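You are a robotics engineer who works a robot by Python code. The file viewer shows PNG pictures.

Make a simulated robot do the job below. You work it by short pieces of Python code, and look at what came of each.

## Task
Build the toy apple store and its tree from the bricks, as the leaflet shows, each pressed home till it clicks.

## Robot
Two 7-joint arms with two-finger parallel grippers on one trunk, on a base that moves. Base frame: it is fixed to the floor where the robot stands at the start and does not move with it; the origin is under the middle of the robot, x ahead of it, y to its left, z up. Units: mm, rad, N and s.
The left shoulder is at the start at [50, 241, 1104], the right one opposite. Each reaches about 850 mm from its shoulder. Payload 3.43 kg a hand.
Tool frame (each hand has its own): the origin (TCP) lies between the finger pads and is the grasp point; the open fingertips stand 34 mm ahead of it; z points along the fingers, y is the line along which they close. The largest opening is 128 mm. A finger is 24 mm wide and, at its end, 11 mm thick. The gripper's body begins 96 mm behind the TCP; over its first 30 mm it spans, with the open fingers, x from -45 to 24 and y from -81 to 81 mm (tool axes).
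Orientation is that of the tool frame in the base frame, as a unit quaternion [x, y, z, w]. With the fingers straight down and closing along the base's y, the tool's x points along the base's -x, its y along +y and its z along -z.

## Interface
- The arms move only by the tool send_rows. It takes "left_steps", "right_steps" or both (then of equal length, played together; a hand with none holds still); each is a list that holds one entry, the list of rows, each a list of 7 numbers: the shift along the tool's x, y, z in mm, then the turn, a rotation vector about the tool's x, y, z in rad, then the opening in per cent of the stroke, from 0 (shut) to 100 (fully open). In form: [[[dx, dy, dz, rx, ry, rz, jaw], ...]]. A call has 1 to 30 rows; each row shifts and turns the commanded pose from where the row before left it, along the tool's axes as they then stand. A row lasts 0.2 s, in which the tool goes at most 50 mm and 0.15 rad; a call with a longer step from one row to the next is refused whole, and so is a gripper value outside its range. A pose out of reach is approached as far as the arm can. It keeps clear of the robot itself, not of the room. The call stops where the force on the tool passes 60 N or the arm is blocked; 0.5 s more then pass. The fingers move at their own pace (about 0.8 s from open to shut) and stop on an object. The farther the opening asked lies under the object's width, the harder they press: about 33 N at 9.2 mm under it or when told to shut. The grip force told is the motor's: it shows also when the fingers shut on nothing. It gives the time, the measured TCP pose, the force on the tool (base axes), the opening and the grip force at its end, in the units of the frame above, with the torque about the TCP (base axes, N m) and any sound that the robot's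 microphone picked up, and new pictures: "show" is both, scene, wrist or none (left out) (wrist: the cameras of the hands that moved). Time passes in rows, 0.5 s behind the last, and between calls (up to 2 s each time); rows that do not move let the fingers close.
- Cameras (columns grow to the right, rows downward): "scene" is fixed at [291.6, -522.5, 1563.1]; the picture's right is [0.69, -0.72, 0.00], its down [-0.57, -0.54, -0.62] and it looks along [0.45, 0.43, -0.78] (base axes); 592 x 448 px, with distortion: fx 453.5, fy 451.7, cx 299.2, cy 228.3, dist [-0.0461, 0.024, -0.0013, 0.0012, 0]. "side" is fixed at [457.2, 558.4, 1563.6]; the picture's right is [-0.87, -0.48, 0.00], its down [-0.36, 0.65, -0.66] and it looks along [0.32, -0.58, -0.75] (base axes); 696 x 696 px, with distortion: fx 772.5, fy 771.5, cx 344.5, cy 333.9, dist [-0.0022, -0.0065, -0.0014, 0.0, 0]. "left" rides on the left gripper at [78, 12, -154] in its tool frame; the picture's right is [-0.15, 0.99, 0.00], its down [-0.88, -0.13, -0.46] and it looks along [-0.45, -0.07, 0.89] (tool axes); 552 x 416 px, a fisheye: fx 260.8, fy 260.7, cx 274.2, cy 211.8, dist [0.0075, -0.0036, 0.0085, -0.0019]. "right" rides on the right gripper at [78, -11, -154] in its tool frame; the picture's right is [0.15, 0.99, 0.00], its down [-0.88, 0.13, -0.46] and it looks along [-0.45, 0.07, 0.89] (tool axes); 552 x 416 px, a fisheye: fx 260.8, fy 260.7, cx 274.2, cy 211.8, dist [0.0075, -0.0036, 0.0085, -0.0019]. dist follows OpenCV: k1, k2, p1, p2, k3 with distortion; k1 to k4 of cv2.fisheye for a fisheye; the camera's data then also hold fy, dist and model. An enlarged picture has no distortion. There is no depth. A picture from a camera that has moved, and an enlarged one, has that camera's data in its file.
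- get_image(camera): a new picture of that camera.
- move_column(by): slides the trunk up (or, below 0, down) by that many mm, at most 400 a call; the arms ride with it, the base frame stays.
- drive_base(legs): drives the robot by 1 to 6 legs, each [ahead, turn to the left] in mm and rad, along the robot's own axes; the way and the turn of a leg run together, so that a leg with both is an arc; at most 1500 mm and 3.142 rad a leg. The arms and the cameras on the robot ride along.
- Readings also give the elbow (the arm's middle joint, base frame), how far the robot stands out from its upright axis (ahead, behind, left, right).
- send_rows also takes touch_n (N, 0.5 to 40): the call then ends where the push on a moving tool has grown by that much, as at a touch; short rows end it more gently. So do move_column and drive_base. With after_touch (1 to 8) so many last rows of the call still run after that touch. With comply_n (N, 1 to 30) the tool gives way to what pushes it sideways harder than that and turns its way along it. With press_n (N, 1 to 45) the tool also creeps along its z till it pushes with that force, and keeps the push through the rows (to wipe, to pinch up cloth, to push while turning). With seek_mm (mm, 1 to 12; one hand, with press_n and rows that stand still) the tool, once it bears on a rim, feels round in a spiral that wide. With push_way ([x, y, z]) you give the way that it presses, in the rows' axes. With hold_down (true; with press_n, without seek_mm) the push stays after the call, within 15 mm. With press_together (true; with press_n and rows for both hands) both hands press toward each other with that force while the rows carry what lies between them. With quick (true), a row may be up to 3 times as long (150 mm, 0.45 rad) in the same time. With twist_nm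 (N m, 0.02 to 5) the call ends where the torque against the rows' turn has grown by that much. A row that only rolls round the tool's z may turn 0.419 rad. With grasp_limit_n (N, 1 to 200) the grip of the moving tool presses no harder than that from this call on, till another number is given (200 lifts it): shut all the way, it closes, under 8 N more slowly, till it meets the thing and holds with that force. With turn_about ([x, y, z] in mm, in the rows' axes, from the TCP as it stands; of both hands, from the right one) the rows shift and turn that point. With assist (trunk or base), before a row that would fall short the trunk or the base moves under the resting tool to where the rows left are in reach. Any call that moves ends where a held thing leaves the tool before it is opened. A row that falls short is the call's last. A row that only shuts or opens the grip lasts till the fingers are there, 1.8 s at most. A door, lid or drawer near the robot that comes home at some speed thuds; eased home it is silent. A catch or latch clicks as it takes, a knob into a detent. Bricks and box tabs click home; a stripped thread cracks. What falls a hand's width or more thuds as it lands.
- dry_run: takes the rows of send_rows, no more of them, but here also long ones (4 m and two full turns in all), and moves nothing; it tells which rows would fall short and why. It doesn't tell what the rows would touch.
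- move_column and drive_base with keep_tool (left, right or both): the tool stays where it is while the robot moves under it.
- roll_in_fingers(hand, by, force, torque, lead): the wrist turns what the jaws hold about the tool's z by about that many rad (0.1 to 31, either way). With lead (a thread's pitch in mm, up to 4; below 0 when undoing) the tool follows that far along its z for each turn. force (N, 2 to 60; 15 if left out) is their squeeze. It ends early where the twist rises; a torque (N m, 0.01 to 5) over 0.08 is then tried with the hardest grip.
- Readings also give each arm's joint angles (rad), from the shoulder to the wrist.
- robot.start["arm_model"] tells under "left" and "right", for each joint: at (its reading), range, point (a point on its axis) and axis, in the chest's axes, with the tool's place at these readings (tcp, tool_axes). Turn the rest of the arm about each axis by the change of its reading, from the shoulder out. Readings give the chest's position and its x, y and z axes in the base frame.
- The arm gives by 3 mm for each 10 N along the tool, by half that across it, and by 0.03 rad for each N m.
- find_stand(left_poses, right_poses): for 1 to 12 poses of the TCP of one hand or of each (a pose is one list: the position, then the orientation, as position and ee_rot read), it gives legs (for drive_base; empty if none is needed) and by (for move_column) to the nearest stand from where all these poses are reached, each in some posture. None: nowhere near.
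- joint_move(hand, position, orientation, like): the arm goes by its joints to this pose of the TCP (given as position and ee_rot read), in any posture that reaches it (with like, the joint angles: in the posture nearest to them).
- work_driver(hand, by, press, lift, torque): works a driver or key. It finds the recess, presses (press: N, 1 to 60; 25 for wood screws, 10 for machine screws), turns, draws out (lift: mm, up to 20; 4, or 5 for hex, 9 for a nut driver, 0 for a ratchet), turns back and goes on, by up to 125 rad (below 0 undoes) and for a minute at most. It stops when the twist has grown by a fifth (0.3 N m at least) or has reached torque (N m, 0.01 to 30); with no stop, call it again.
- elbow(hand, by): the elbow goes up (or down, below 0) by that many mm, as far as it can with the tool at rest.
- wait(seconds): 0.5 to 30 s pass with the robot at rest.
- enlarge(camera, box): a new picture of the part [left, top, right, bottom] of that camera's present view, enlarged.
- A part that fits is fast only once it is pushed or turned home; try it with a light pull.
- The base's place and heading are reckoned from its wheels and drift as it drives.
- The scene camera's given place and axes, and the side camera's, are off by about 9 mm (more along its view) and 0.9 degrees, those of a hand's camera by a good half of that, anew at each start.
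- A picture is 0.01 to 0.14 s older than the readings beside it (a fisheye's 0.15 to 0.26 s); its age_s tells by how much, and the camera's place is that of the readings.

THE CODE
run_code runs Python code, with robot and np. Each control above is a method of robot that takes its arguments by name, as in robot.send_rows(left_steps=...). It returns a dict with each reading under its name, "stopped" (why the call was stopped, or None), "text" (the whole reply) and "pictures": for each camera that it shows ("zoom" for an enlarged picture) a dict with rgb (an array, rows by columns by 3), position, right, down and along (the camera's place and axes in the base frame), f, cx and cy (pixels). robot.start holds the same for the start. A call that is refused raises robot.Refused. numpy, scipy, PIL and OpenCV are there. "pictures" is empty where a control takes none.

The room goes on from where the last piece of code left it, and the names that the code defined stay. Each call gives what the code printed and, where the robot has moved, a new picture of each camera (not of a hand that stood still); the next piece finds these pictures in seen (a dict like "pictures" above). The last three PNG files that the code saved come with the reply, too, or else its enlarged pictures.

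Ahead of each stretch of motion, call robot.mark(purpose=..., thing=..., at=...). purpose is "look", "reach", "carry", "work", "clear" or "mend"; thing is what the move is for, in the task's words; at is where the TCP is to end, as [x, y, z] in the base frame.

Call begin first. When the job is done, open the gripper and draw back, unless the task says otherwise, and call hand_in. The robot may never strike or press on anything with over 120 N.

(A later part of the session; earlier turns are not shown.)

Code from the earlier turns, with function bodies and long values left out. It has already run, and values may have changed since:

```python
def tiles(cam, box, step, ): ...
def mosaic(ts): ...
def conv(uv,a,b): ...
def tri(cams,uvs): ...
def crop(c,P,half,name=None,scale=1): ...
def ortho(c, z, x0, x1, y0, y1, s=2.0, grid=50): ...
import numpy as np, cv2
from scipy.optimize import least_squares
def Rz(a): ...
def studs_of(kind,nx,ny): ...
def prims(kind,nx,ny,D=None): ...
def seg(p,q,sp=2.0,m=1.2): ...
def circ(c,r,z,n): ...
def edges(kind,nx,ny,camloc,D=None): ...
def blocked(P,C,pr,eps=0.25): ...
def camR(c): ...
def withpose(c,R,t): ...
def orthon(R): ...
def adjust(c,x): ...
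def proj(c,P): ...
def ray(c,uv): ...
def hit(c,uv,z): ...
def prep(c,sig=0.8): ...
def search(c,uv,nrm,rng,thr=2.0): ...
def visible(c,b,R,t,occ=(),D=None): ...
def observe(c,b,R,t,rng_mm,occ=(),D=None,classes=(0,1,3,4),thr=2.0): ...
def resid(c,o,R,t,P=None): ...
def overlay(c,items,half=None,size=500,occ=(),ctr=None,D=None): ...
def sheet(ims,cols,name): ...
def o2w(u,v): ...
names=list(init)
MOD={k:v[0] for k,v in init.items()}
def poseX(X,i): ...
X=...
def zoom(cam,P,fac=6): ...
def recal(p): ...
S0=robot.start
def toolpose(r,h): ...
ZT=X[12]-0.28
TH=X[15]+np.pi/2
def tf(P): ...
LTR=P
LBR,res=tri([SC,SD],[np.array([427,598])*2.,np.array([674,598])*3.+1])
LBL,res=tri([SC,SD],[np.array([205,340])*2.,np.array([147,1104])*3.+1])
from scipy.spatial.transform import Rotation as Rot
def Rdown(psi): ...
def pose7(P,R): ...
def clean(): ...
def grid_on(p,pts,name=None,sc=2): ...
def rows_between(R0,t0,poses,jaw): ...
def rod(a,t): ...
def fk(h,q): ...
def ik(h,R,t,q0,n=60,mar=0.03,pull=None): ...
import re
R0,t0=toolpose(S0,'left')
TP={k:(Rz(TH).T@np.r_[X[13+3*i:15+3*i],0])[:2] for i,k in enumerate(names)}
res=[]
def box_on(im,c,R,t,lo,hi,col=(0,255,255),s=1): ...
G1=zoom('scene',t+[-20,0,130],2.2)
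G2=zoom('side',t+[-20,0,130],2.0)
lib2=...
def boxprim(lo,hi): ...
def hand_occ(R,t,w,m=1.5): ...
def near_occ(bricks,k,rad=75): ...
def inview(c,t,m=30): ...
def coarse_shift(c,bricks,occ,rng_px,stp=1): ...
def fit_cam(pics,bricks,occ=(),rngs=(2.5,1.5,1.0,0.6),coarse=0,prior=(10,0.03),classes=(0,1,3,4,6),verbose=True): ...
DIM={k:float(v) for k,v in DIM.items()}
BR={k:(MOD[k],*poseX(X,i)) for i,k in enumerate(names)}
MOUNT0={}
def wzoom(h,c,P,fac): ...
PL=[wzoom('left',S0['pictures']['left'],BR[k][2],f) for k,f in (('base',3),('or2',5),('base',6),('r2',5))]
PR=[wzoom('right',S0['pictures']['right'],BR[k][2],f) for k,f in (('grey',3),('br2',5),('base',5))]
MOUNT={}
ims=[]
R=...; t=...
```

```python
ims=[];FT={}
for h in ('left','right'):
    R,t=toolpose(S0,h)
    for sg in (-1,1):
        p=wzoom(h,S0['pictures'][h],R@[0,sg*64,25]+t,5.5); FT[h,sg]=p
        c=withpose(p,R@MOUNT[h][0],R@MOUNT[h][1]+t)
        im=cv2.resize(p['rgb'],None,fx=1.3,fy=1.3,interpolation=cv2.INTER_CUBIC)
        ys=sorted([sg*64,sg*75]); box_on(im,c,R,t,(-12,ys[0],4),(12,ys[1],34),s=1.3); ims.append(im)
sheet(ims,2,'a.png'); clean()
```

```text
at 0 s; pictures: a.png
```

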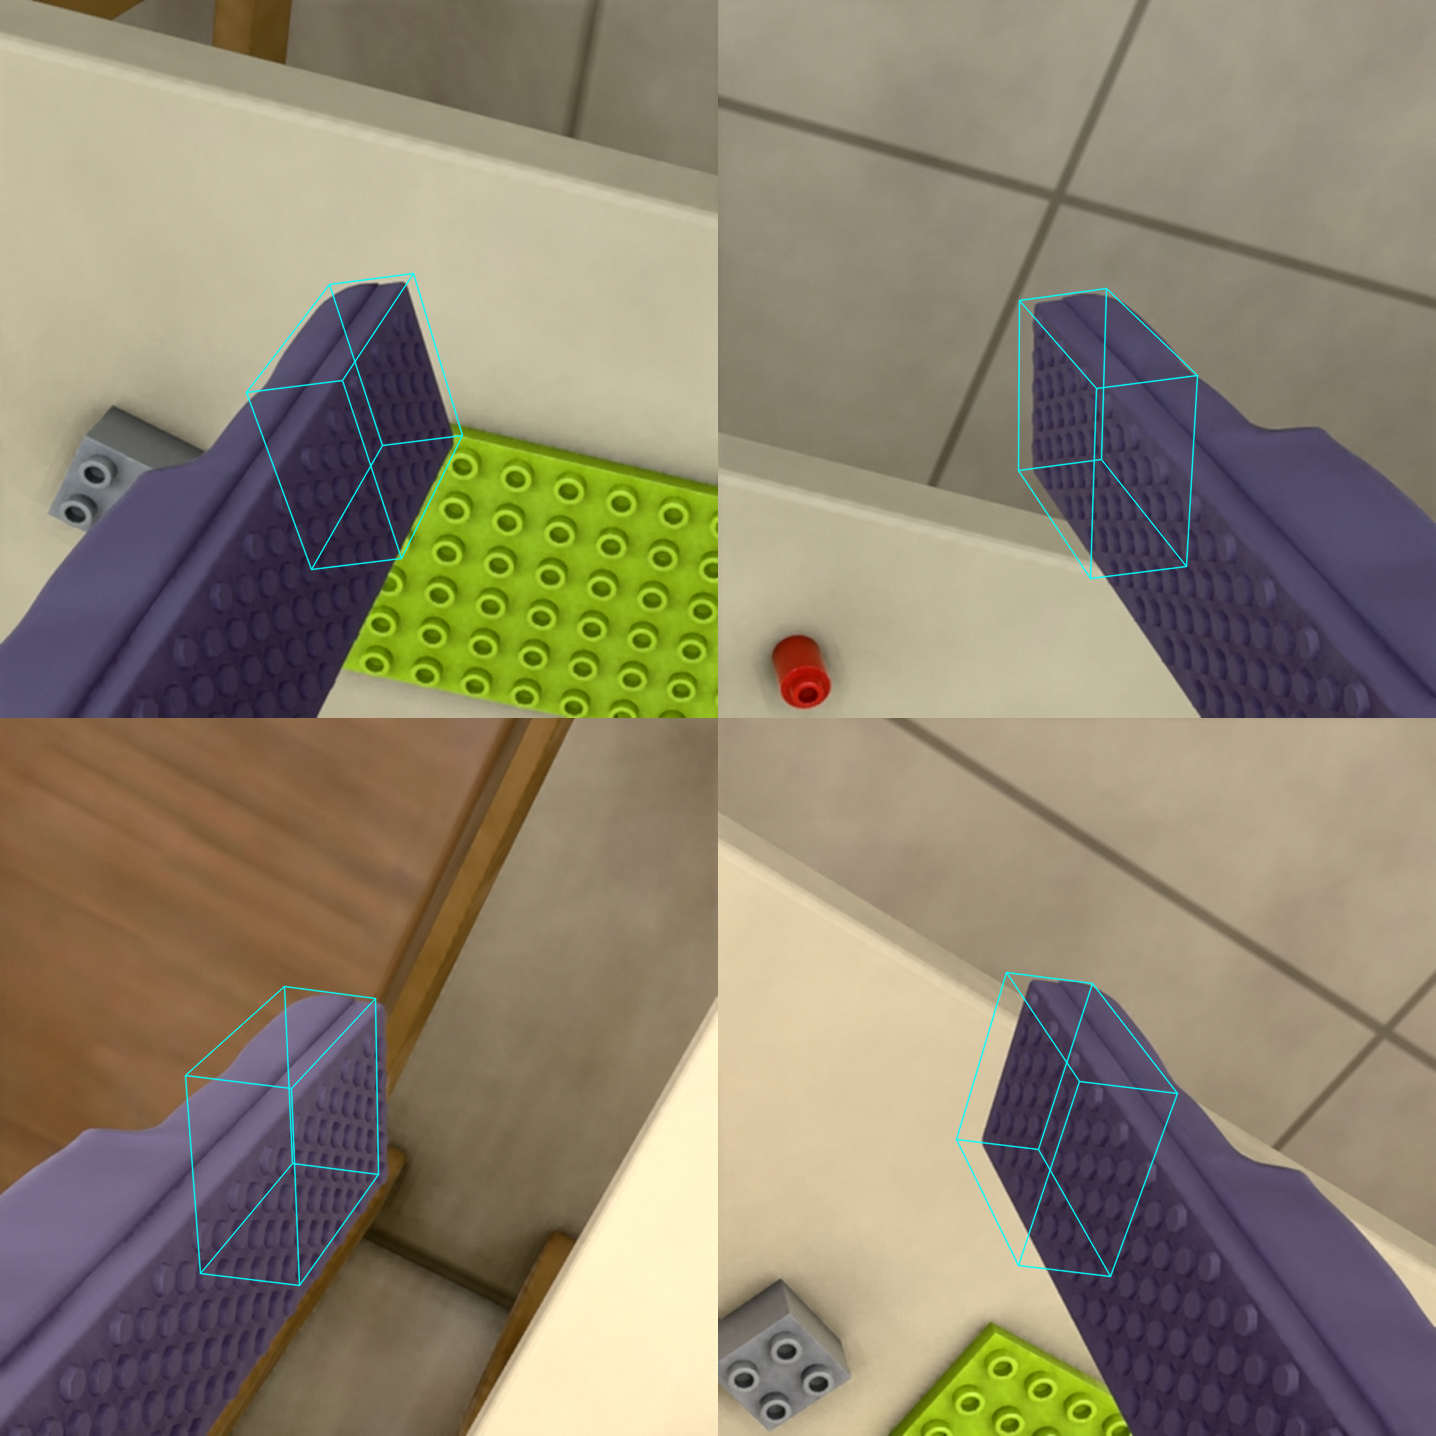

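```python
# leaflet hull (world frame W)
e_s=(LBL-LBR); e_s[2]=0; e_s/=np.linalg.norm(e_s); e_n=np.array([e_s[1],-e_s[0],0])
L0=np.array([761,54,ZT]); print('top in leaflet coords',((LTR-L0)@e_s).round(0),((LTR-L0)@e_n).round(0),(LTR[2]-ZT).round(0),'foot',((np.array([948,17,ZT])-L0)@np.stack([e_s,e_n],1)).round(0),'prop',((np.array([956,100,ZT])-L0)@np.stack([e_s,e_n],1)).round(0))
POLY=np.array([[-3,0],[192,0],[180,10],[152,268],[143,268]],float)
POLY=np.array([[-3,0],[192,0],[152,268],[143,268]],float)
def d_leaf(P):
    Q=np.atleast_2d(P)-L0; s=Q@e_s; q=np.stack([Q@e_n,Q[:,2]],-1)
    d=np.full(len(q),1e9); ins=np.ones(len(q),bool)
    for i in range(len(POLY)):
        a,b=POLY[i],POLY[(i+1)%len(POLY)]; e=b-a; tt=np.clip((q-a)@e/(e@e),0,1)
        d=np.minimum(d,np.linalg.norm(q-a-tt[:,None]*e,axis=1)); ins&=(e[0]*(q[:,1]-a[1])-e[1]*(q[:,0]-a[0]))>=0
    d=np.where(ins,0,d); ds=np.maximum(np.maximum(-3-s,s-424),0)
    return np.hypot(d,ds)
def boxpts(lo,hi,sp=12):
    g=[np.linspace(a,b,max(2,int(np.ceil((b-a)/sp))+1)) for a,b in zip(lo,hi)]
    P=np.stack(np.meshgrid(*g,indexing='ij'),-1).reshape(-1,3); return P[((P==lo)|(P==hi)).any(1)]
def handpts(h,w):
    cy=10 if h=='left' else -9
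    P=[boxpts((-25,-58,-152),(25,58,-94)),boxpts((-46,-30,-160),(-25,30,-110)),boxpts((62,cy-22,-195),(112,cy+22,-145)),boxpts((30,cy-12,-205),(70,cy+12,-150))]
    a=np.arange(16)*np.pi/8
    P+=[np.stack([48*np.cos(a),48*np.sin(a),0*a+z],-1) for z in (-155,-175,-195)]
    for s in (1,-1):
        ys=sorted([s*w/2,s*(w/2+18)]); P.append(boxpts((-14,ys[0],-96),(14,ys[1],10)))
        ys=sorted([s*w/2,s*(w/2+11)]); P.append(boxpts((-12,ys[0],10),(12,ys[1],34)))
    return np.vstack(P)
def arm_clear(h,q,Rc,tc,w):
    """clearance of hand and of arm to the leaflet; chest pose (Rc,tc) in W"""
    R,t,P,A=fk(h,q); P=P@Rc.T+tc; R=Rc@R; t=Rc@t+tc
    dh=d_leaf(handpts(h,w)@R.T+t).min()
    f=np.linspace(0,1,12)[:,None]
    da=min((d_leaf(P[3]+f*(P[5]-P[3]))-55).min(),(d_leaf(P[1]+f*(P[3]-P[1]))-62).min(),d_leaf(P[5])[0]-62,d_leaf(P[3])[0]-70)
    return dh,da,P[3]
def drive_sim(legs,p0=(-2,-0.7,0.002)):
    x,y,a=p0; out=[]
    for s,b in legs:
        for k in range(20):
            a+=b/40; x+=s/20*np.cos(a); y+=s/20*np.sin(a); a+=b/40; out.append((x,y,a))
    return np.array(out)
GOAL=Rz(TH)@[338,235,0]; print('goal',GOAL)
for a1 in (0.45,0.6,0.8):
    s=least_squares(lambda v:drive_sim([[v[0],a1],[v[1],TH-a1-0.002]])[-1][:2]-GOAL[:2],[150,250]); legs=[[s.x[0],a1],[s.x[1],TH-a1-0.002]]
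    tr=drive_sim(legs); cl=np.array([arm_clear('left',S0['left_joint angles'],Rz(a),np.array([x,y,1103.6]),128)[:2] for x,y,a in tr])
    print(np.round(legs,3).tolist(),cl.min(0).round(0))
def Rt(psi): return Rz(TH)@Rdown(np.radians(psi))
def at_t(u,v,z): return Rz(TH)@np.array([u,v,z])
QN=np.array([1.6,0.3,-1.8,1.5,-1.4,1.3,-1.5])
Rc,tc=Rz(TH),np.array([*GOAL[:2],1103.6])
def chk(h,n,P,psi,w=50):
    best=None
    for q7 in (-2,0,2):
        q0=QN.copy(); q0[6]=q7
        q,e,_=ik(h,Rc.T@Rt(psi),Rc.T@(P-tc),q0)
        if best is None or e<best[1]: best=(q,e)
    q,e=best; dh,da,el=arm_clear(h,q,Rc,tc,w); print(h[0],n,round(psi),'err %.0f'%e,q.round(2),'clear %.0f %.0f'%(dh,da),'elbow z %.0f'%el[2])
YAW={k:np.degrees(X[15+3*i]-TH) for i,k in enumerate(names)}
for h,k,off in (('left','w12b',0),('left','bk2',90),('left','g44',0),('left','g44',90),('right','w24a',0),('right','w12a',0),('right','arch',90),('right','g24',0)):
    for o in (0,180):
        chk(h,k,at_t(*TP[k],760),(YAW[k]+off+o+180)%360-180,80 if off else 45)
for h,n,u,v,z in (('left','house',612,228,770),('left','tree',628,108,810),('right','house',612,228,770),('right','tree',598,84,830),('right','treetop',628,108,850)):
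    for psi in (0,90,-90,180): chk(h,n,at_t(u,v,z),psi)
```

```text
top in leaflet coords -1.0 148.0 265.0 foot [  0. 191.] prop [ 83. 182.]
goal [403.80860657  80.04754372   0.        ]
[[356.287, 0.45], [63.541, -0.864]] [ 30. 105.]
[[206.82, 0.6], [221.596, -1.014]] [ 41. 105.]
[[2.767, 0.8], [437.429, -1.214]] [ 45. 105.]
l w12b 178 err 0 [ 1.59  0.5  -2.    1.12 -1.36  1.2   0.56] clear 36 -1 elbow z 1101
l w12b -2 err 0 [ 1.52  0.52 -1.86  1.12 -1.47  1.27 -2.57] clear 0 -7 elbow z 1084
l bk2 -12 err 17 [ 1.72  0.49 -2.54  0.84 -0.77  1.08  2.97] clear 35 21 elbow z 1128
l bk2 168 err 0 [ 1.52  0.67 -1.9   0.94 -1.39  1.26  0.05] clear 71 -2 elbow z 1085
l g44 -46 err 0 [ 1.5   0.16 -1.89  0.77 -1.37  1.29  2.93] clear 32 -9 elbow z 1075
l g44 134 err 0 [ 1.46  0.17 -1.78  0.77 -1.48  1.33 -0.2 ] clear 53 -13 elbow z 1065
l g44 44 err 0 [ 1.49  0.16 -1.87  0.77 -1.4   1.3  -1.78] clear 36 -10 elbow z 1073
l g44 -136 err 0 [ 1.51  0.16 -1.91  0.77 -1.36  1.28  1.36] clear 36 -8 elbow z 1077
r w24a -62 err 0 [ 1.51  0.07 -1.84  1.55 -1.63  1.3  -0.56] clear 46 61 elbow z 1078
r w24a 118 err 0 [ 1.57  0.05 -1.91  1.55 -1.56  1.23  2.58] clear 36 61 elbow z 1097
r w12a -125 err 0 [ 1.48  0.54 -1.84  0.72 -1.38  1.3  -0.8 ] clear 424 457 elbow z 1072
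r w12a 55 err 0 [ 1.49  0.53 -1.89  0.72 -1.34  1.29  2.34] clear 459 457 elbow z 1076
r arch -40 err 0 [ 1.49  0.03 -1.87  0.83 -1.42  1.3  -1.65] clear 104 144 elbow z 1074
r arch 140 err 0 [ 1.51  0.02 -1.92  0.83 -1.38  1.28  1.49] clear 148 144 elbow z 1079
r g24 -57 err 0 [ 1.5   0.26 -1.88  0.83 -1.4   1.29 -1.59] clear 228 279 elbow z 1077
r g24 123 err 0 [ 1.49  0.27 -1.84  0.83 -1.43  1.3   1.55] clear 287 279 elbow z 1073
l house 0 err 0 [ 1.58  0.14 -1.91  2.06 -1.73  1.27 -1.2 ] clear 100 72 elbow z 1099
l house 90 err 0 [ 1.57  0.14 -1.91  2.06 -1.73  1.27  0.37] clear 114 71 elbow z 1097
l house -90 err 0 [ 1.58  0.14 -1.92  2.06 -1.73  1.26 -2.77] clear 114 74 elbow z 1100
l house 180 err 0 [ 1.61  0.13 -1.94  2.06 -1.71  1.23  1.95] clear 100 81 elbow z 1109
l tree 0 err 0 [ 1.65 -0.21 -1.81  1.65 -1.51  1.3  -1.3 ] clear 214 113 elbow z 1124
l tree 90 err 0 [ 1.64 -0.21 -1.81  1.65 -1.52  1.31  0.27] clear 236 111 elbow z 1121
l tree -90 err 0 [ 1.61 -0.2  -1.78  1.65 -1.55  1.35 -2.87] clear 194 103 elbow z 1111
l tree 180 err 0 [ 1.68 -0.22 -1.84  1.65 -1.48  1.28  1.84] clear 214 120 elbow z 1132
r house 0 err 0 [ 1.58  0.19 -1.92  2.1  -1.75  1.27 -1.2 ] clear 100 175 elbow z 1100
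r house 90 err 0 [ 1.59  0.18 -1.93  2.1  -1.74  1.26 -2.77] clear 114 175 elbow z 1101
r house -90 err 0 [ 1.58  0.19 -1.92  2.1  -1.75  1.27  0.37] clear 114 175 elbow z 1099
r house 180 err 0 [ 1.61  0.17 -1.95  2.1  -1.73  1.23  1.95] clear 100 175 elbow z 1110
r tree 0 err 4 [ 1.94  0.69 -2.1   2.48 -1.62  1.17 -1.41] clear 248 306 elbow z 1183
r tree 90 err 6 [ 2.16  0.55 -2.32  2.48 -1.56  0.94 -2.97] clear 266 306 elbow z 1243
r tree -90 err 4 [ 1.94  0.69 -2.11  2.48 -1.62  1.17  0.16] clear 243 306 elbow z 1185
r tree 180 err 4 [ 1.95  0.69 -2.12  2.48 -1.62  1.16  1.73] clear 248 306 elbow z 1186
r treetop 0 err 0 [ 1.81  0.67 -1.88  2.37 -1.55  1.33 -1.47] clear 224 283 elbow z 1157
r treetop 90 err 6 [ 2.48  0.2  -2.54  2.36 -1.07  0.57  2.97] clear 242 281 elbow z 1336
r treetop -90 err 0 [ 1.72  0.69 -1.79  2.37 -1.58  1.4   0.1 ] clear 220 283 elbow z 1136
r treetop 180 err 0 [ 1.84  0.66 -1.91  2.37 -1.54  1.3   1.67] clear 224 283 elbow z 1164
at 0 s; pictures: none, as the robot has not moved
```

```python
GOAL=Rz(TH)@[340,205,0]; a1=0.55
s=least_squares(lambda v:drive_sim([[v[0],a1],[v[1],TH-a1-0.002]])[-1][:2]-GOAL[:2],[150,250]); legs=[[float(s.x[0]),a1],[float(s.x[1]),float(TH-a1-0.002)]]
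tr=drive_sim(legs); cl=np.array([arm_clear('left',S0['left_joint angles'],Rz(a),np.array([x,y,1103.6]),128)[:2] for x,y,a in tr])
print(np.round(legs,3).tolist(),cl.min(0).round(0))
assert cl.min()>45
robot.mark(purpose='reach',thing='the bricks on the table',at=(GOAL+Rz(TH)@[366,-355,988]).tolist())
r=robot.drive_base(legs=legs); print(r['text']); LAST=r
```

```text
[[121.379, 0.55], [292.185, -0.964]] [ 61. 108.]
t: 4.5
left_position: [800.7, -125.0, 994.7]
left_ee_rot: [0.208, 0.978, 0.0, -0.001]
left_ft_force: [-0.8, 0.3, -0.3]
left_wrist_torque: [-0.02, 0.0, 0.0]
left_grip_width: 127.9
left_grip_force: 0.0
left_joint angles: [1.669, 0.201, -1.29, 1.515, -1.489, 1.874, -1.801]
left_elbow: [837.0, 159.1, 1139.0]
right_position: [580.5, -428.6, 988.0]
right_ee_rot: [0.209, 0.978, 0.0, 0.001]
right_ft_force: [0.4, -0.7, -0.3]
right_wrist_torque: [0.01, 0.01, 0.02]
right_grip_width: 128.0
right_grip_force: 0.2
right_joint angles: [-0.309, 2.014, 0.492, 2.037, -1.129, 1.511, -2.512]
right_elbow: [283.6, -474.1, 1231.9]
trunk travel left (down, up): [-275.0, 126.0]
robot x, y, heading: [392.6, 45.1, -0.421]
stands out: [485.0, 280.0, 348.0, 590.0]
chest position: [395.2, 43.5, 1102.5]
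chest axes: [[0.913, -0.408, 0.0001], [0.408, 0.913, -0.0002], [0.0, 0.0002, 1.0]]
at 4 s; pictures: scene, right, left, side
```

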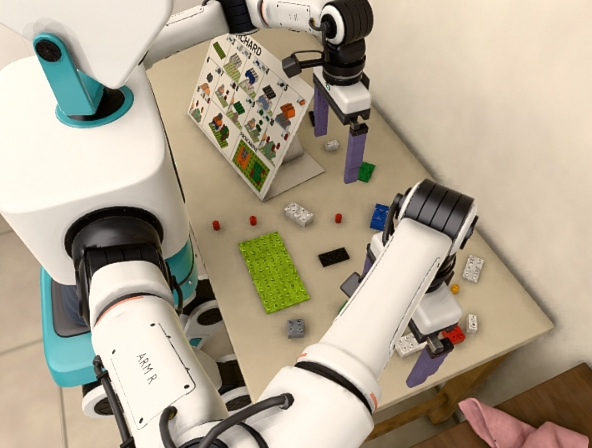

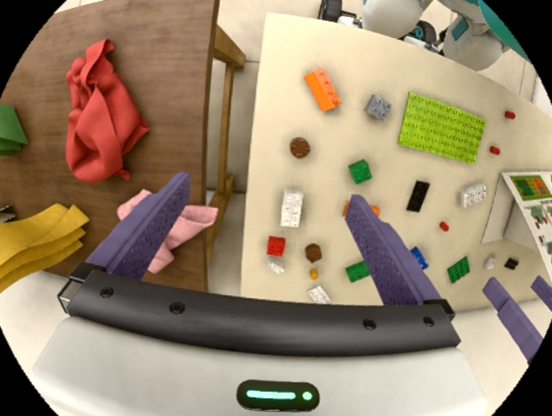

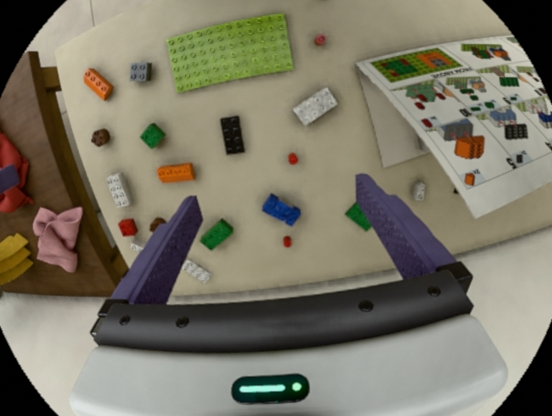

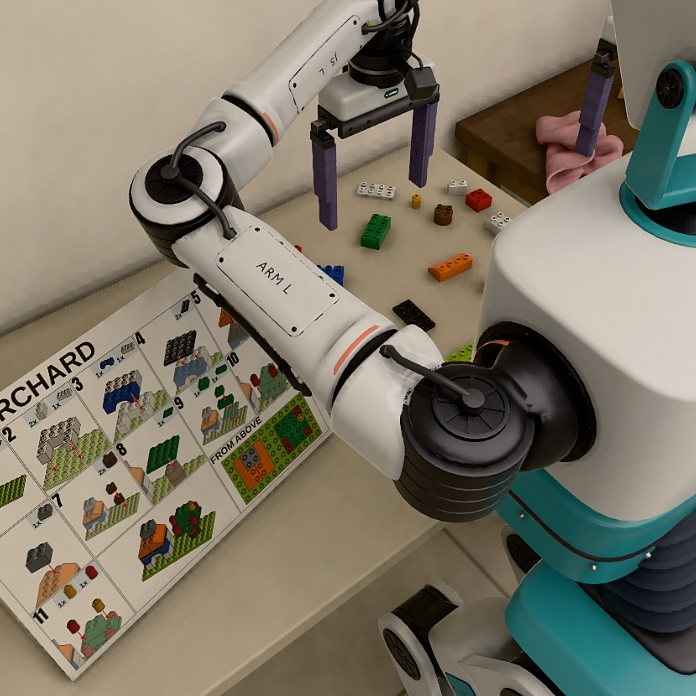

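```python
S1=LAST
CAL=[]   # (hand, R_B, t_B, Rc_W, tc_W, session)
for h,PP in (('left',PL),('right',PR)):
    R,t=toolpose(S0,h); CAL.append((h,R,t,R@MOUNT[h][0],R@MOUNT[h][1]+t,0))
TWB=(np.eye(3),np.zeros(3))
def toolW(r,h):
    R,t=toolpose(r,h); return TWB[0]@R,TWB[0]@t+TWB[1]
def camW(r,h,p):
    R,t=toolW(r,h); return withpose(p,R@MOUNT[h][0],R@MOUNT[h][1]+t)
ims=[];PP1={}
for h,lst in (('left',(('bk1',2.5),('base',4),('or2',5),('arch',4),('w12b',5),('w24b',5))),('right',(('g22',2.5),('base',4),('w12a',5),('or2',5),('g44',5)))):
    c=camW(S1,h,S0['pictures'][h])
    PP=[camW(S1,h,wzoom(h,c,BR[k][2],f)) for k,f in lst]; PP1[h]=PP
    R,t=toolW(S1,h); occ=hand_occ(R,t,128,4)
    B={k:v for k,v in BR.items() if k not in('bk2',)}
    Rc,tc,O=fit_cam(PP,B,occ,coarse=20,rngs=(3,2.5,1.5,1.0,0.7,0.6))
    CAL.append((h,*toolpose(S1,h),Rc,tc,1))
    Rw=Rc@MOUNT[h][0].T; tw=tc-Rw@MOUNT[h][1]; print(h,'tool W',tw.round(1),'diff',(tw-t).round(1),Rot.from_matrix(Rw@R.T).as_rotvec().round(4))
    c=withpose(PP[0],Rc,tc); ims.append(overlay(c,[v for v in BR.values() if inview(c,v[2])],half=200,size=800,occ=occ,ctr=BR[lst[0][0]][2]))
sheet(ims,2,'a.png'); clean()
```

```text
coarse [0.  1.1] 1.65
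fit_cam n 9217 med 0.456 inl 0.25 dx [ 3.59 -4.48  1.69] [ 0.0096  0.0042 -0.0094]
left tool W [ 803.2 -128.7  995.7] diff [ 2.5 -3.7  1. ] [ 0.0096  0.0042 -0.0094]
coarse [0. 0.] 1.72
fit_cam n 9909 med 0.392 inl 0.31 dx [-0.46  0.26  0.65] [ 0.0046  0.002  -0.0098]
right tool W [ 579.5 -428.4  988.4] diff [-1.   0.2  0.4] [ 0.0046  0.002  -0.0098]
at 4 s; pictures: a.png
```

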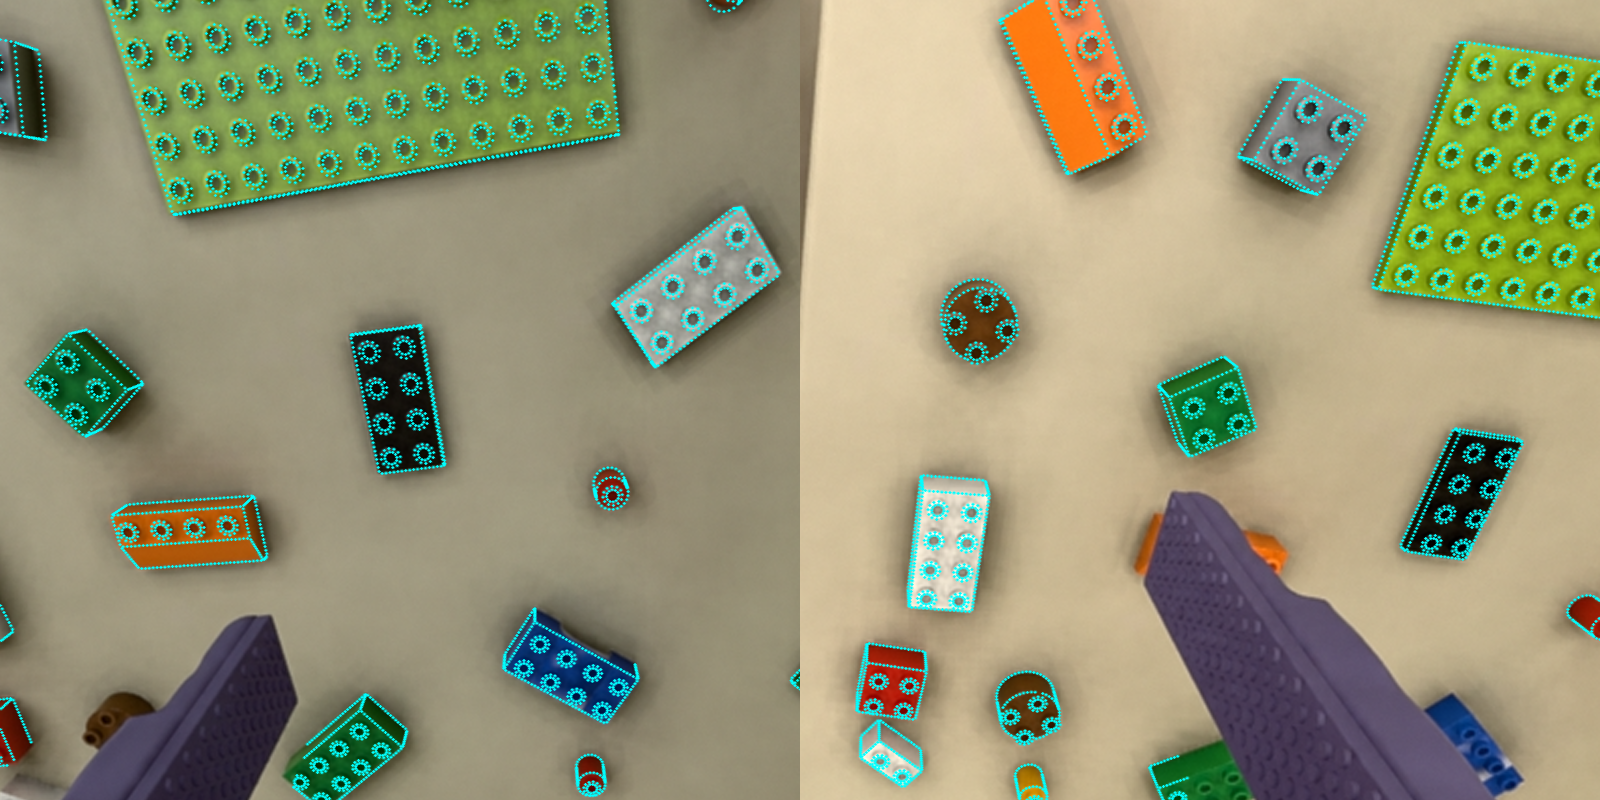

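```python
for h,i in (('left',2),('right',3)):
    Rc,tc=CAL[i][3:5]; R,t=toolW(S1,h); occ=hand_occ(R,t,128,4)
    for p in PP1[h]:
        c=withpose(p,Rc,tc); out=[]
        for k,(b,Rb,tb) in BR.items():
            if not inview(c,tb,-10 if b[1]<12 else 60): continue
            d=np.zeros(2)
            for rng in (2,1.2,0.7):
                c2=dict(c); c2['cx']=c['cx']+d[0]; c2['cy']=c['cy']+d[1]
                o=observe(c2,b,Rb,tb,rng,occ)
                if o is None or len(o['idx'])<20: break
                s=least_squares(lambda e:resid(c2,o,Rb,tb)/o['mmpx']+o['n']@e,[0,0],loss='cauchy',f_scale=0.3); d+=s.x
            else: out.append(f"{k} {d.round(1)} {np.median(abs(s.fun)):.2f}")
        print(h,p['f'],p['cx'],p['cy'],' | '.join(out))
```

```text
left 477.4 392.2 480.4 base [0.  0.1] 0.54 | w24a [ 0.2 -0.2] 0.42 | w24b [-0.  0.] 0.39 | arch [ 0.1 -0.1] 0.44 | bk1 [-0.6 -0.3] 0.30 | or1 [-0.5  0.1] 0.34 | grey [0.6 0.3] 0.41 | br2 [-1.8  0.1] 0.34 | g24 [ 0.1 -0.3] 0.46 | g22 [-1. -0.] 0.20 | r2 [-1.3 -0.8] 0.33 | r3 [ 0.2 -0.1] 0.52 | r4 [ 0.3 -1.1] 0.37 | red22 [ 0.9 -0.6] 0.43
left 647.2 435.3 740.6 base [ 0.2 -0. ] 0.64 | grey [0.9 0.3] 0.50 | g22 [-1.5  0.1] 0.18
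left 518.8 812.1 682.3 or2 [-0.2  0.8] 0.81 | grey [0.9 0.4] 0.48 | br2 [-1.1  0.5] 0.49
left 989.7 249.0 289.0 arch [0.4 0.4] 0.22 | g24 [-0.  -0.3] 0.20 | r3 [0.5 0.2] 0.35 | r4 [ 0.5 -0.2] 0.66
left 887.2 -302.1 367.2 w12b [-0.   0.7] 0.67 | bk2 [-0.6 -0.2] 0.66 | g44 [ 2.  -0.1] 0.19
left 829.5 876.6 380.6 w24b [-0.2  0.1] 0.29 | br2 [-2.   0.8] 0.42 | g22 [-2.   0.2] 0.17 | red22 [ 0.9 -1.2] 0.28
right 463.0 51.7 393.6 base [0. 0.] 0.34 | w24a [-0.   0.1] 0.48 | w24b [-0.1  0. ] 0.50 | w12a [-0.2 -0.2] 0.31 | bk1 [-0.1 -0.4] 0.41 | or2 [ 0.1 -0.2] 0.21 | grey [-0.1  0.1] 0.51 | br1 [-0.3  0.2] 0.56 | br2 [-0.1 -0.1] 0.33 | g44 [-0.5  0.1] 0.50 | g24 [-0.1 -0.6] 0.30 | g22 [-0.3 -0.1] 0.40 | r3 [ 0.4 -0.2] 0.60 | yel [ 0.2 -0.9] 0.63 | red22 [-0.2 -0.7] 0.43
right 483.1 -200.3 521.4 base [0.1 0.1] 0.32 | w24a [-0.1  0.5] 0.41 | bk1 [-0.1 -0.3] 0.49 | r1 [1.  0.4] 0.72 | r2 [ 0.2 -0.2] 0.56
right 1214.6 271.1 22.8 w12a [-0.2  0.1] 0.23 | br1 [0.  0.2] 0.24 | yel [ 0.6 -0.1] 0.52 | red22 [-0.1 -0.1] 0.23
right 919.9 59.1 795.7 or2 [0.3 0.2] 0.22 | grey [0.2 0.3] 0.21
right 627.6 -334.5 58.8 w12b [0.4 0.5] 0.36 | bk1 [-0.1 -0. ] 0.39 | bk2 [1.2 0.6] 0.46 | g44 [0.  0.3] 0.45 | r3 [ 0.4 -0.1] 0.66
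at 4 s; pictures: none, as the robot has not moved
```

```python
def fit_cam(pics,bricks,occ=(),rngs=(3,2,1.3,0.9,0.7,0.6),coarse=0,prior=(10,0.03),verbose=True):
    base=pics[0]; x=np.zeros(6)
    for p in pics: prep(p)
    if coarse:
        mm=np.median([np.linalg.norm(t-base['position']) for _,_,t in bricks.values() if inview(base,t)])/base['f']
        stp=max(1,int(0.5/mm)); d,q=coarse_shift(base,bricks,occ,int(coarse/mm),stp)
        c0=np.array(base['rgb'].shape[1::-1])/2; a,b=ray(base,c0),ray(base,c0+d); x[3:]=np.cross(b,a)
        if verbose: print('coarse',(d*mm).round(1),round(q,2))
    for rng in rngs:
        cs=[adjust(p,x) for p in pics]; O=[]
        for ci,c in enumerate(cs):
            for k,(b,R,t) in bricks.items():
                if not inview(c,t,30 if b[1]<12 else 100): continue
                mm=np.linalg.norm(t-c['position'])/c['f']
                cl=(0,1,2,6) if rng>1.4 else ((0,1,2,4,6) if mm>0.33 else (0,1,2,3,4,6))
                o=observe(c,b,R,t,rng,list(occ)+near_occ(bricks,k),classes=cl)
                if o is not None and len(o['idx'])>5:
                    o['W']=o['P']@R.T+t; o['k']=k
                    o['w']=np.where(o['K']==2,0.5,1.0)*(np.where(np.isin(o['K'],(3,4)),0.6,1) if b[1]==12 else 1); O.append((ci,o))
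        def fun(x):
            cs=[adjust(p,x) for p in pics]
            return np.concatenate([((proj(cs[ci],o['W'])-o['uv'])*o['n']).sum(1)*o['w']/max(0.45,0.25*rng/o['mmpx']) for ci,o in O]+[x[:3]/prior[0],x[3:]/prior[1]])
        s=least_squares(fun,x,loss='cauchy',x_scale=[1,1,1,.003,.003,.003]); x=s.x
    cs=[adjust(p,x) for p in pics]
    e=np.abs(np.concatenate([((proj(cs[ci],o['W'])-o['uv'])*o['n']).sum(1) for ci,o in O]))
    if verbose: print('fit_cam n',len(e),'med px %.2f'%np.median(e),'inl %.2f'%(e<0.7).mean(),'dx',x[:3].round(2),x[3:].round(4))
    c=adjust(base,x); return camR(c),c['position'],O
for i,(h,PP,S) in enumerate((('left',PL,S0),('right',PR,S0),('left',PP1['left'],S1),('right',PP1['right'],S1))):
    R,t=toolW(S,h); occ=hand_occ(R,t,128,4)
    Rc,tc,O=fit_cam([withpose(p,*CAL[i][3:5]) for p in PP],BR,occ,rngs=(3,3,2.5,2,2,1.5,1.3,1.0,0.7,0.6))
    CAL[i]=(*CAL[i][:3],Rc,tc,CAL[i][5])
    Rw=Rc@MOUNT[h][0].T; tw=tc-Rw@MOUNT[h][1]; print(h,'tool W',tw.round(1),'diff',(tw-t).round(1),Rot.from_matrix(Rw@R.T).as_rotvec().round(4))
ims=[];FZ=[]
for cam,h,sg in (('side','left',1),('side','left',-1),('scene','left',1),('scene','left',-1),('scene','right',-1),('side','right',-1)):
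    R,t=toolW(S1,h); p=zoom(cam,R@[0,sg*64,25]+t); FZ.append((p,h,sg))
    u,v=proj(p,R@[0,sg*64,25]+t); hp=40*p['f']/np.linalg.norm(t-p['position'])*0.7; s_=500/(2*hp)
    q=dict(p); q['rgb']=cv2.warpAffine(p['rgb'],np.array([[s_,0,-(u-hp)*s_],[0,s_,-(v-hp)*s_]]),(500,500),flags=cv2.INTER_CUBIC)
    q['f']=p['f']*s_; q['cx']=(p['cx']-(u-hp))*s_; q['cy']=(p['cy']-(v-hp))*s_; FZ[-1]=(q,h,sg)
    im=q['rgb'].copy(); ys=sorted([sg*64,sg*75]); box_on(im,q,R,t,(-12,ys[0],4),(12,ys[1],34)); ims.append(im)
sheet(ims,3,'a.png'); clean()
```

```text
fit_cam n 3156 med px 0.30 inl 0.92 dx [-0.25  0.15 -0.32] [-0.0005 -0.0006  0.0002]
left tool W [440.8  10.7 994.2] diff [-0.2  0.1 -0.3] [-0.0005 -0.0006  0.0002]
fit_cam n 1885 med px 0.32 inl 0.93 dx [0.43 0.42 0.5 ] [-0.0007  0.0015 -0.0004]
right tool W [ 364.5 -355.2  988.8] diff [0.2 0.3 0.4] [-0.0007  0.0015 -0.0004]
fit_cam n 7584 med px 0.26 inl 0.88 dx [-1.76  4.38 -3.41] [-0.0104 -0.0057 -0.002 ]
left tool W [ 802.3 -126.1  993.1] diff [ 1.6 -1.1 -1.6] [-0.0008 -0.0016 -0.0115]
fit_cam n 7827 med px 0.42 inl 0.83 dx [ 0.03  0.26 -0.01] [-0.0008  0.0002  0.0003]
right tool W [ 579.5 -428.2  988.4] diff [-1.   0.4  0.4] [ 0.0038  0.0022 -0.0095]
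at 4 s; pictures: a.png
```

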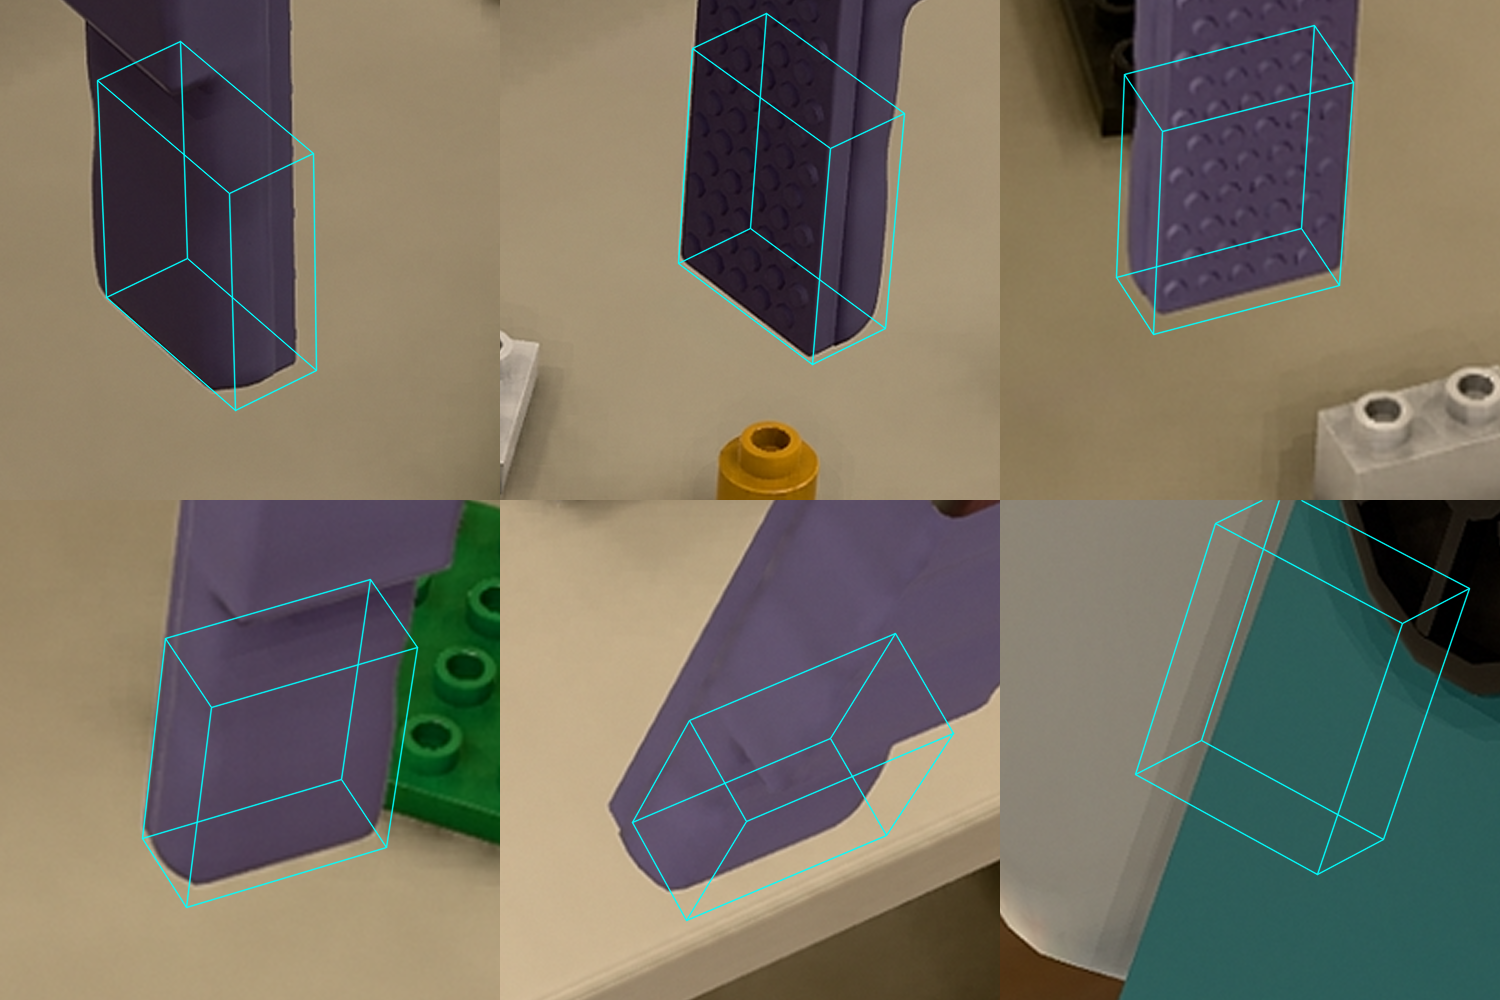

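```python
FIXP=[(FZ[0],1,(296,364)),(FZ[1],-1,(181,258)),(FZ[1],1,(309,356)),(FZ[2],1,(160,314)),(FZ[2],-1,(341,267)),(FZ[3],1,(143,330)),(FZ[4],1,(109,306))]
FIXP=[(q,h,sg,sx,np.array(uv,float),toolpose(S1,h),S1[h+'_grip_width']) for (q,h,sg),sx,uv in FIXP]
WRP=[('left',-1,1,(405,283)),('left',-1,-1,(455,437)),('left',1,1,(316,304)),('left',1,-1,(315,462)),('right',-1,1,(385,287)),('right',-1,-1,(386,462)),('right',1,1,(313,264)),('right',1,-1,(265,425))]
XC=np.zeros(27); XC[24:]=[11.5,34,0]
PIV=np.array([700,-150,800.])
EXTRA=[]   # (hand, point in camera frame, tool y it must have, sigma)
def unpack(x):
    T=[]
    for s in (0,1):
        R=Rot.from_rotvec(x[6*s+3:6*s+6]).as_matrix(); T.append((R,PIV-R@PIV+x[6*s:6*s+3]))
    M={}
    for i,h in enumerate(('left','right')):
        v=x[12+6*i:18+6*i]; M[h]=(Rot.from_rotvec(v[3:]).as_matrix()@MOUNT0[h][0],MOUNT0[h][1]+v[:3])
    return T,M
def calres(x,split=False):
    T,M=unpack(x); a,zt,dw=x[24:27]; r1=[];r2=[];r3=[]
    for h,R,t,Rc,tc,s in CAL:
        Rw=T[s][0]@R; tw=T[s][0]@t+T[s][1]
        Rv=Rc@M[h][0].T; tv=tc-Rv@M[h][1]
        far=tw[2]>950
        r1.append(np.r_[(tv-tw)/(0.9 if far else 0.5),Rot.from_matrix(Rv@Rw.T).as_rotvec()/(0.003 if far else 0.002)])
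    for q,h,sg,sx,uv,(R,t),w in FIXP:
        P=T[1][0]@(R@[sx*a,sg*(w/2+dw),zt]+t)+T[1][1]; r2.append((proj(q,P)-uv)/q['f']*np.linalg.norm(P-q['position'])/0.5)
    for h,sg,sx,uv in WRP:
        c=withpose(FT[h,sg],*M[h]); P=np.array([sx*a,sg*(64+dw),zt]); r3.append((proj(c,P)-np.array(uv)/1.3)/c['f']*210/0.3)
    r4=[((M[h][0]@p+M[h][1])[ax]-val)/sg for h,p,ax,val,sg in EXTRA]
    if split: return np.array(r1),np.array(r2),np.array(r3),np.array(r4)
    pri=np.r_[x[:6]/[4,4,4,.002,.002,.005],x[6:12]/[10,10,4,.002,.002,.03],x[12:24]/np.array([5,5,5,.01,.01,.01]*2),(x[24:27]-[11.5,34,0])/[1,0.05,0.7]]
    return np.concatenate([np.ravel(r1),np.ravel(r2),np.ravel(r3),r4,pri])
def calibrate(verbose=True):
    global XC,TWB,MOUNT
    s=least_squares(calres,XC,loss='soft_l1',x_scale='jac'); XC=s.x; T,MOUNT=unpack(XC); TWB=T[1]
    if verbose:
        print('TWB0',XC[:3].round(2),XC[3:6].round(4),'TWB1',XC[6:9].round(2),XC[9:12].round(4),'finger',XC[24:].round(2))
        for h in MOUNT: print(h,MOUNT[h][1].round(2),Rot.from_matrix(MOUNT[h][0]@MOUNT0[h][0].T).as_rotvec().round(4))
        a=calres(XC,True); print(a[0][-8:].round(1)); print('rms',[round(float(np.sqrt((b**2).mean())),2) if len(b) else 0 for b in a], a[3].round(1))
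calibrate()
r=robot.dry_run(left_steps=[[[0,0,10,0,0,0,100]]]); print(r)
```

```text
TWB0 [-0.61  1.82  2.38] [-0.0005 -0.0002  0.0016] TWB1 [0.61 1.48 1.3 ] [-0.0006  0.0005 -0.0079] finger [11.47 34.    0.58]
left [  85.14    9.15 -156.09] [-0.0034 -0.0044 -0.0043]
right [  82.57   -9.34 -152.74] [-0.0059 -0.0004  0.0082]
[[-0.2 -0.9  0.3 -0.2  0.2  0.6]
 [ 0.1  1.2 -0.2 -0.4 -0.4 -0.2]
 [ 0.1 -1.1 -0.  -0.1 -0.3 -0.1]
 [ 1.1 -0.1  0.8  0.8 -0.2 -0.1]]
rms [0.54, 0.72, 0.79, 0] []
{'stopped': None, 'text': 'every row is in reach', 'every row is in reach': '', 'pictures': {}}
at 4 s; pictures: scene, side
```

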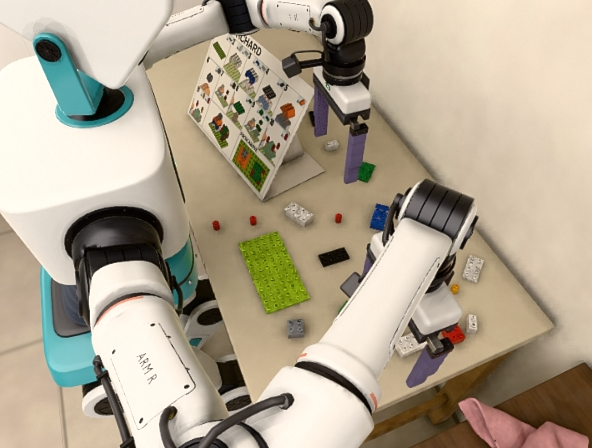

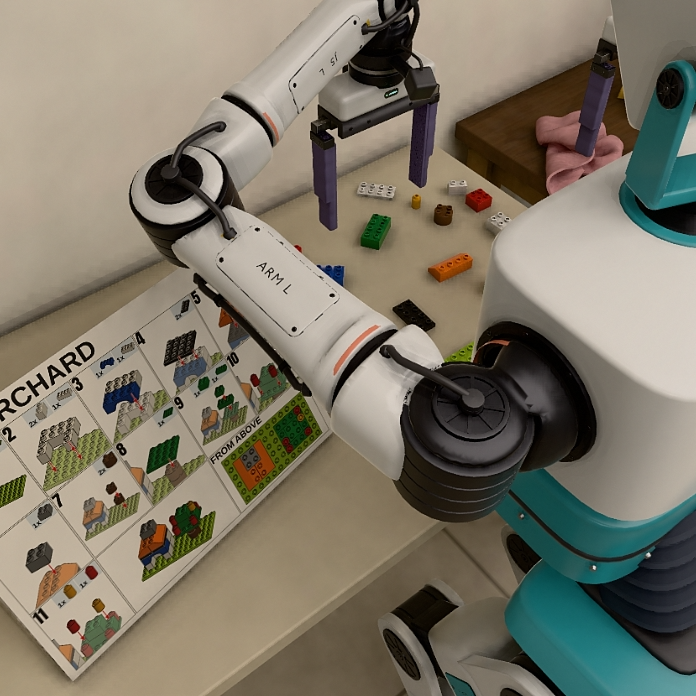

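```python
from math import comb
def arm_clear(h,q,Rc,tc,w):
    R,t,P,A=fk(h,q); P=P@Rc.T+tc; R=Rc@R; t=Rc@t+tc
    dh=d_leaf(handpts(h,w)@R.T+t).min()
    f=np.linspace(0,1,25)[:,None]
    da=min((d_leaf(P[3]+f*(P[5]-P[3]))-38).min(),(d_leaf(P[1]+f*(P[3]-P[1]))-50).min(),d_leaf(P[5])[0]-58,d_leaf(P[3])[0]-62)
    return dh,da,P[3]
def chestW(r):
    return TWB[0]@orthon(np.array(r['chest axes']).T),TWB[0]@np.array(r['chest position'])+TWB[1]
def psi_of(R):
    y=Rz(TH).T@R[:,1]; return np.degrees(np.arctan2(y[1],y[0]))-90
def bez(C,s):
    C=np.array(C,float); n=len(C)-1
    return sum(comb(n,k)*((1-s)**(n-k)*s**k)[:,None]*C[k] for k in range(n+1))
def path(R0,t0,ctrl,R1,dpsi=None,rot=(0.0,1.0),vmax=42,wmax=0.145,nmin=2,ramp=(1.5,2.0)):
    s=np.linspace(0,1,601); P=bez([t0]+list(ctrl),s)
    d=(psi_of(R1)-psi_of(R0)+180)%360-180
    if dpsi is not None: d+=360*np.round((dpsi-d)/360)
    d=np.radians(d); rv=Rot.from_matrix(Rz(-d)@R1@R0.T).as_rotvec()
    f=np.clip((s-rot[0])/(rot[1]-rot[0]),0,1); f=0.65*f+0.35*f*f*(3-2*f)
    ang=np.hypot(d+rv[2],np.linalg.norm(rv[:2]))*1.01
    a=np.linalg.norm(np.diff(P,axis=0),axis=1)/vmax; b=np.diff(f)*ang/wmax
    c=np.r_[0,np.cumsum((a**4+b**4)**.25+1e-9)]
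    N=max(nmin,int(np.ceil(c[-1]+(ramp[0]+ramp[1])/2)))
    tt=np.linspace(0,N,20*N+1); v=np.minimum(1,np.minimum(tt/max(ramp[0],1e-6),(N-tt)/max(ramp[1],1e-6))); u=np.r_[0,np.cumsum((v[1:]+v[:-1])/2)]
    sk=np.interp(u[20::20]/u[-1]*c[-1],c,s); fk_=np.interp(sk,s,f)
    return [(Rz(d*g)@Rot.from_rotvec(rv*g).as_matrix()@R0,p) for g,p in zip(fk_,bez([t0]+list(ctrl),sk))]
def d_brick(P,b,R,t):
    Q=(P-t)@R; h=(6.1 if b[0]=='plate' else 18.9)
    if b[0]=='round': dxy=np.hypot(Q[:,0],Q[:,1])-b[1]*8+0.2; D=np.stack([dxy,np.maximum(Q[:,2]-h,-Q[:,2])],-1)
    else: D=np.stack([abs(Q[:,0])-b[1]*8+0.2,abs(Q[:,1])-b[2]*8+0.2,np.maximum(Q[:,2]-h,-Q[:,2])],-1)
    d=np.linalg.norm(np.maximum(D,0),axis=1)+np.minimum(D.max(1),0)
    if d.min()<25:
        for s in studs_of(*b):
            D=np.stack([np.hypot(Q[:,0]-s[0],Q[:,1]-s[1])-4.7,np.maximum(Q[:,2]-h-4.4,h-Q[:,2])],-1)
            d=np.minimum(d,np.linalg.norm(np.maximum(D,0),axis=1)+np.minimum(D.max(1),0))
    return d
def fingerpts(w):
    P=[]
    for s in (1,-1):
        ys=sorted([s*w/2,s*(w/2+11)]); P.append(boxpts((-12,ys[0],8),(12,ys[1],34),3))
        ys=sorted([s*w/2,s*(w/2+18)]); P.append(boxpts((-13,ys[0],-70),(13,ys[1],8),6))
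    return np.vstack(P)
HELD={'left':None,'right':None}   # (name, R, t in the tool frame)
def check(h,poses,w,q0=None,skip=(),start=None,verbose=True):
    Rc,tc=chestW(LAST); q=np.array(LAST[h+'_joint angles'] if q0 is None else q0,float)
    R0,t0=start or toolW(LAST,h); Rf,tf_,_,_=fk(h,LAST[h+'_joint angles']); Rr,tr=toolW(LAST,h); off=tf_-Rc.T@(tr-tc)
    out=[];mb=(999,'');mh=(999,'');ws=w if hasattr(w,'__len__') else [w]*len(poses); prev=(R0,t0)
    for n,((R,t),w) in enumerate(zip(poses,ws)):
        q,e,_=ik(h,Rc.T@R,Rc.T@(t-tc)+off,q); dh,da,el=arm_clear(h,q,Rc,tc,w); out.append((e,dh,da,el[2]))
        for g in (0.33,0.67,1):
            tt=prev[1]+g*(t-prev[1]); RR=R if g>0.5 else prev[0]
            F=fingerpts(w)@RR.T+tt; Hp=None
            if HELD[h]:
                k,Rh,th=HELD[h]; b=MOD[k]; hh=6.1 if b[0]=='plate' else 18.9
                Hp=boxpts((-b[1]*8+.3,-b[2]*8+.3,0),(b[1]*8-.3,b[2]*8-.3,hh),4)
                if b[0]=='round': Hp[:,:2]*=np.minimum(1,(b[1]*8-.3)/(np.linalg.norm(Hp[:,:2],axis=1)+1e-9))[:,None]
                Hp=(Hp@Rh.T+th)@RR.T+tt
            for k,(b,Rb,tb) in BR.items():
                if k in skip or any(v and v[0]==k for v in HELD.values()): continue
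                if np.linalg.norm((tb-tt)[:2])>(220 if b[1]==12 else 130) or tt[2]-tb[2]>110: continue
                d=d_brick(F,b,Rb,tb).min(); mb=min(mb,(round(float(d),1),k,n))
                if Hp is not None: mh=min(mh,(round(float(d_brick(Hp,b,Rb,tb).min()),1),k,n))
        prev=(R,t)
    out=np.array(out)
    if verbose: print(h,'rows',len(poses),'ik err %.1f'%out[:,0].max(),'leaflet: hand %.0f arm %.0f'%(out[:,1].min(),out[:,2].min()),'fingers',mb,'held',mh,'end q',q.round(2),'elbow z %.0f'%out[-1,3])
    return dict(ik=out[:,0].max(),hand=out[:,1].min(),arm=out[:,2].min(),fing=mb[0],held=mh[0],q=q)
JAW={'left':100.,'right':100.}
def pct(mm): return float(np.clip(mm/1.28,0,100))
def show(r,hs):
    for h in hs:
        R,t=toolW(r,h); print(h,'T',(Rz(TH).T@t).round(1),'psi %.1f'%((psi_of(R)+180)%360-180),'tilt',R[:2,2].round(4),'F',r[h+'_ft_force'],'M',r[h+'_wrist_torque'],'w',r[h+'_grip_width'],r[h+'_grip_force'],'q',np.round(r[h+'_joint angles'],2),'elb',r[h+'_elbow'])
    known=set(S0.keys())
    print('t',r['t'],'stopped',r['stopped'],'chest',r['chest position'],{k:v for k,v in r.items() if k not in known})
def send(plans,dry=False,**kw):
    """plans: hand -> (poses, jaws, start pose or None)"""
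    global LAST
    n=max(len(p[0]) for p in plans.values()); a={}
    for h,(poses,jaw,st) in plans.items():
        R0,t0=st or toolW(LAST,h); jaw=list(jaw) if hasattr(jaw,'__len__') else [jaw]*len(poses)
        rows=rows_between(R0,t0,poses,jaw); rows+=[[0.]*6+[rows[-1][6]]]*(n-len(rows)); a[h+'_steps']=[rows]
    if dry: t=robot.dry_run(**a)['text']; print('dry:',t); return t=='every row is in reach'
    r=robot.send_rows(**a,**kw); LAST=r
    for h in plans: JAW[h]=a[h+'_steps'][0][-1][6]
    show(r,list(plans)); return r
def toB(t): return [round(float(a),1) for a in TWB[0].T@(np.array(t)-TWB[1])]
UP=np.array([0,0,1.])
ZT=X[12]-0.28
R0,t0=toolW(LAST,'left'); k='w12b'
Rg=Rt(YAW[k]); tg=BR[k][2]+UP*(34+6.2)
ps=path(R0,t0,[at_t(930,200,1000),at_t(965,330,1000),at_t(925,470,960),tg+UP*85],Rg,dpsi=178,rot=(0,0.9))
jaws=np.linspace(128,32,len(ps))
c=check('left',ps,list(jaws)); send({'left':(ps,[pct(j) for j in jaws],None)},dry=True)
c2=check('left',[(Rg,tg+UP*z) for z in (60,40,20,0)],32,q0=c['q'],start=ps[-1])
```

```text
left rows 25 ik err 0.0 leaflet: hand 49 arm 48 fingers (999, '') held (999, '') end q [ 1.42  0.67 -1.38  1.25 -1.71  1.62  0.55] elbow z 1069
dry: every row is in reach
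left rows 4 ik err 0.0 leaflet: hand 37 arm -13 fingers (8.2, 'w12b', 3) held (999, '') end q [ 1.29  0.64 -1.43  1.18 -1.77  1.46  0.53] elbow z 1033
at 4 s; pictures: scene, side
```

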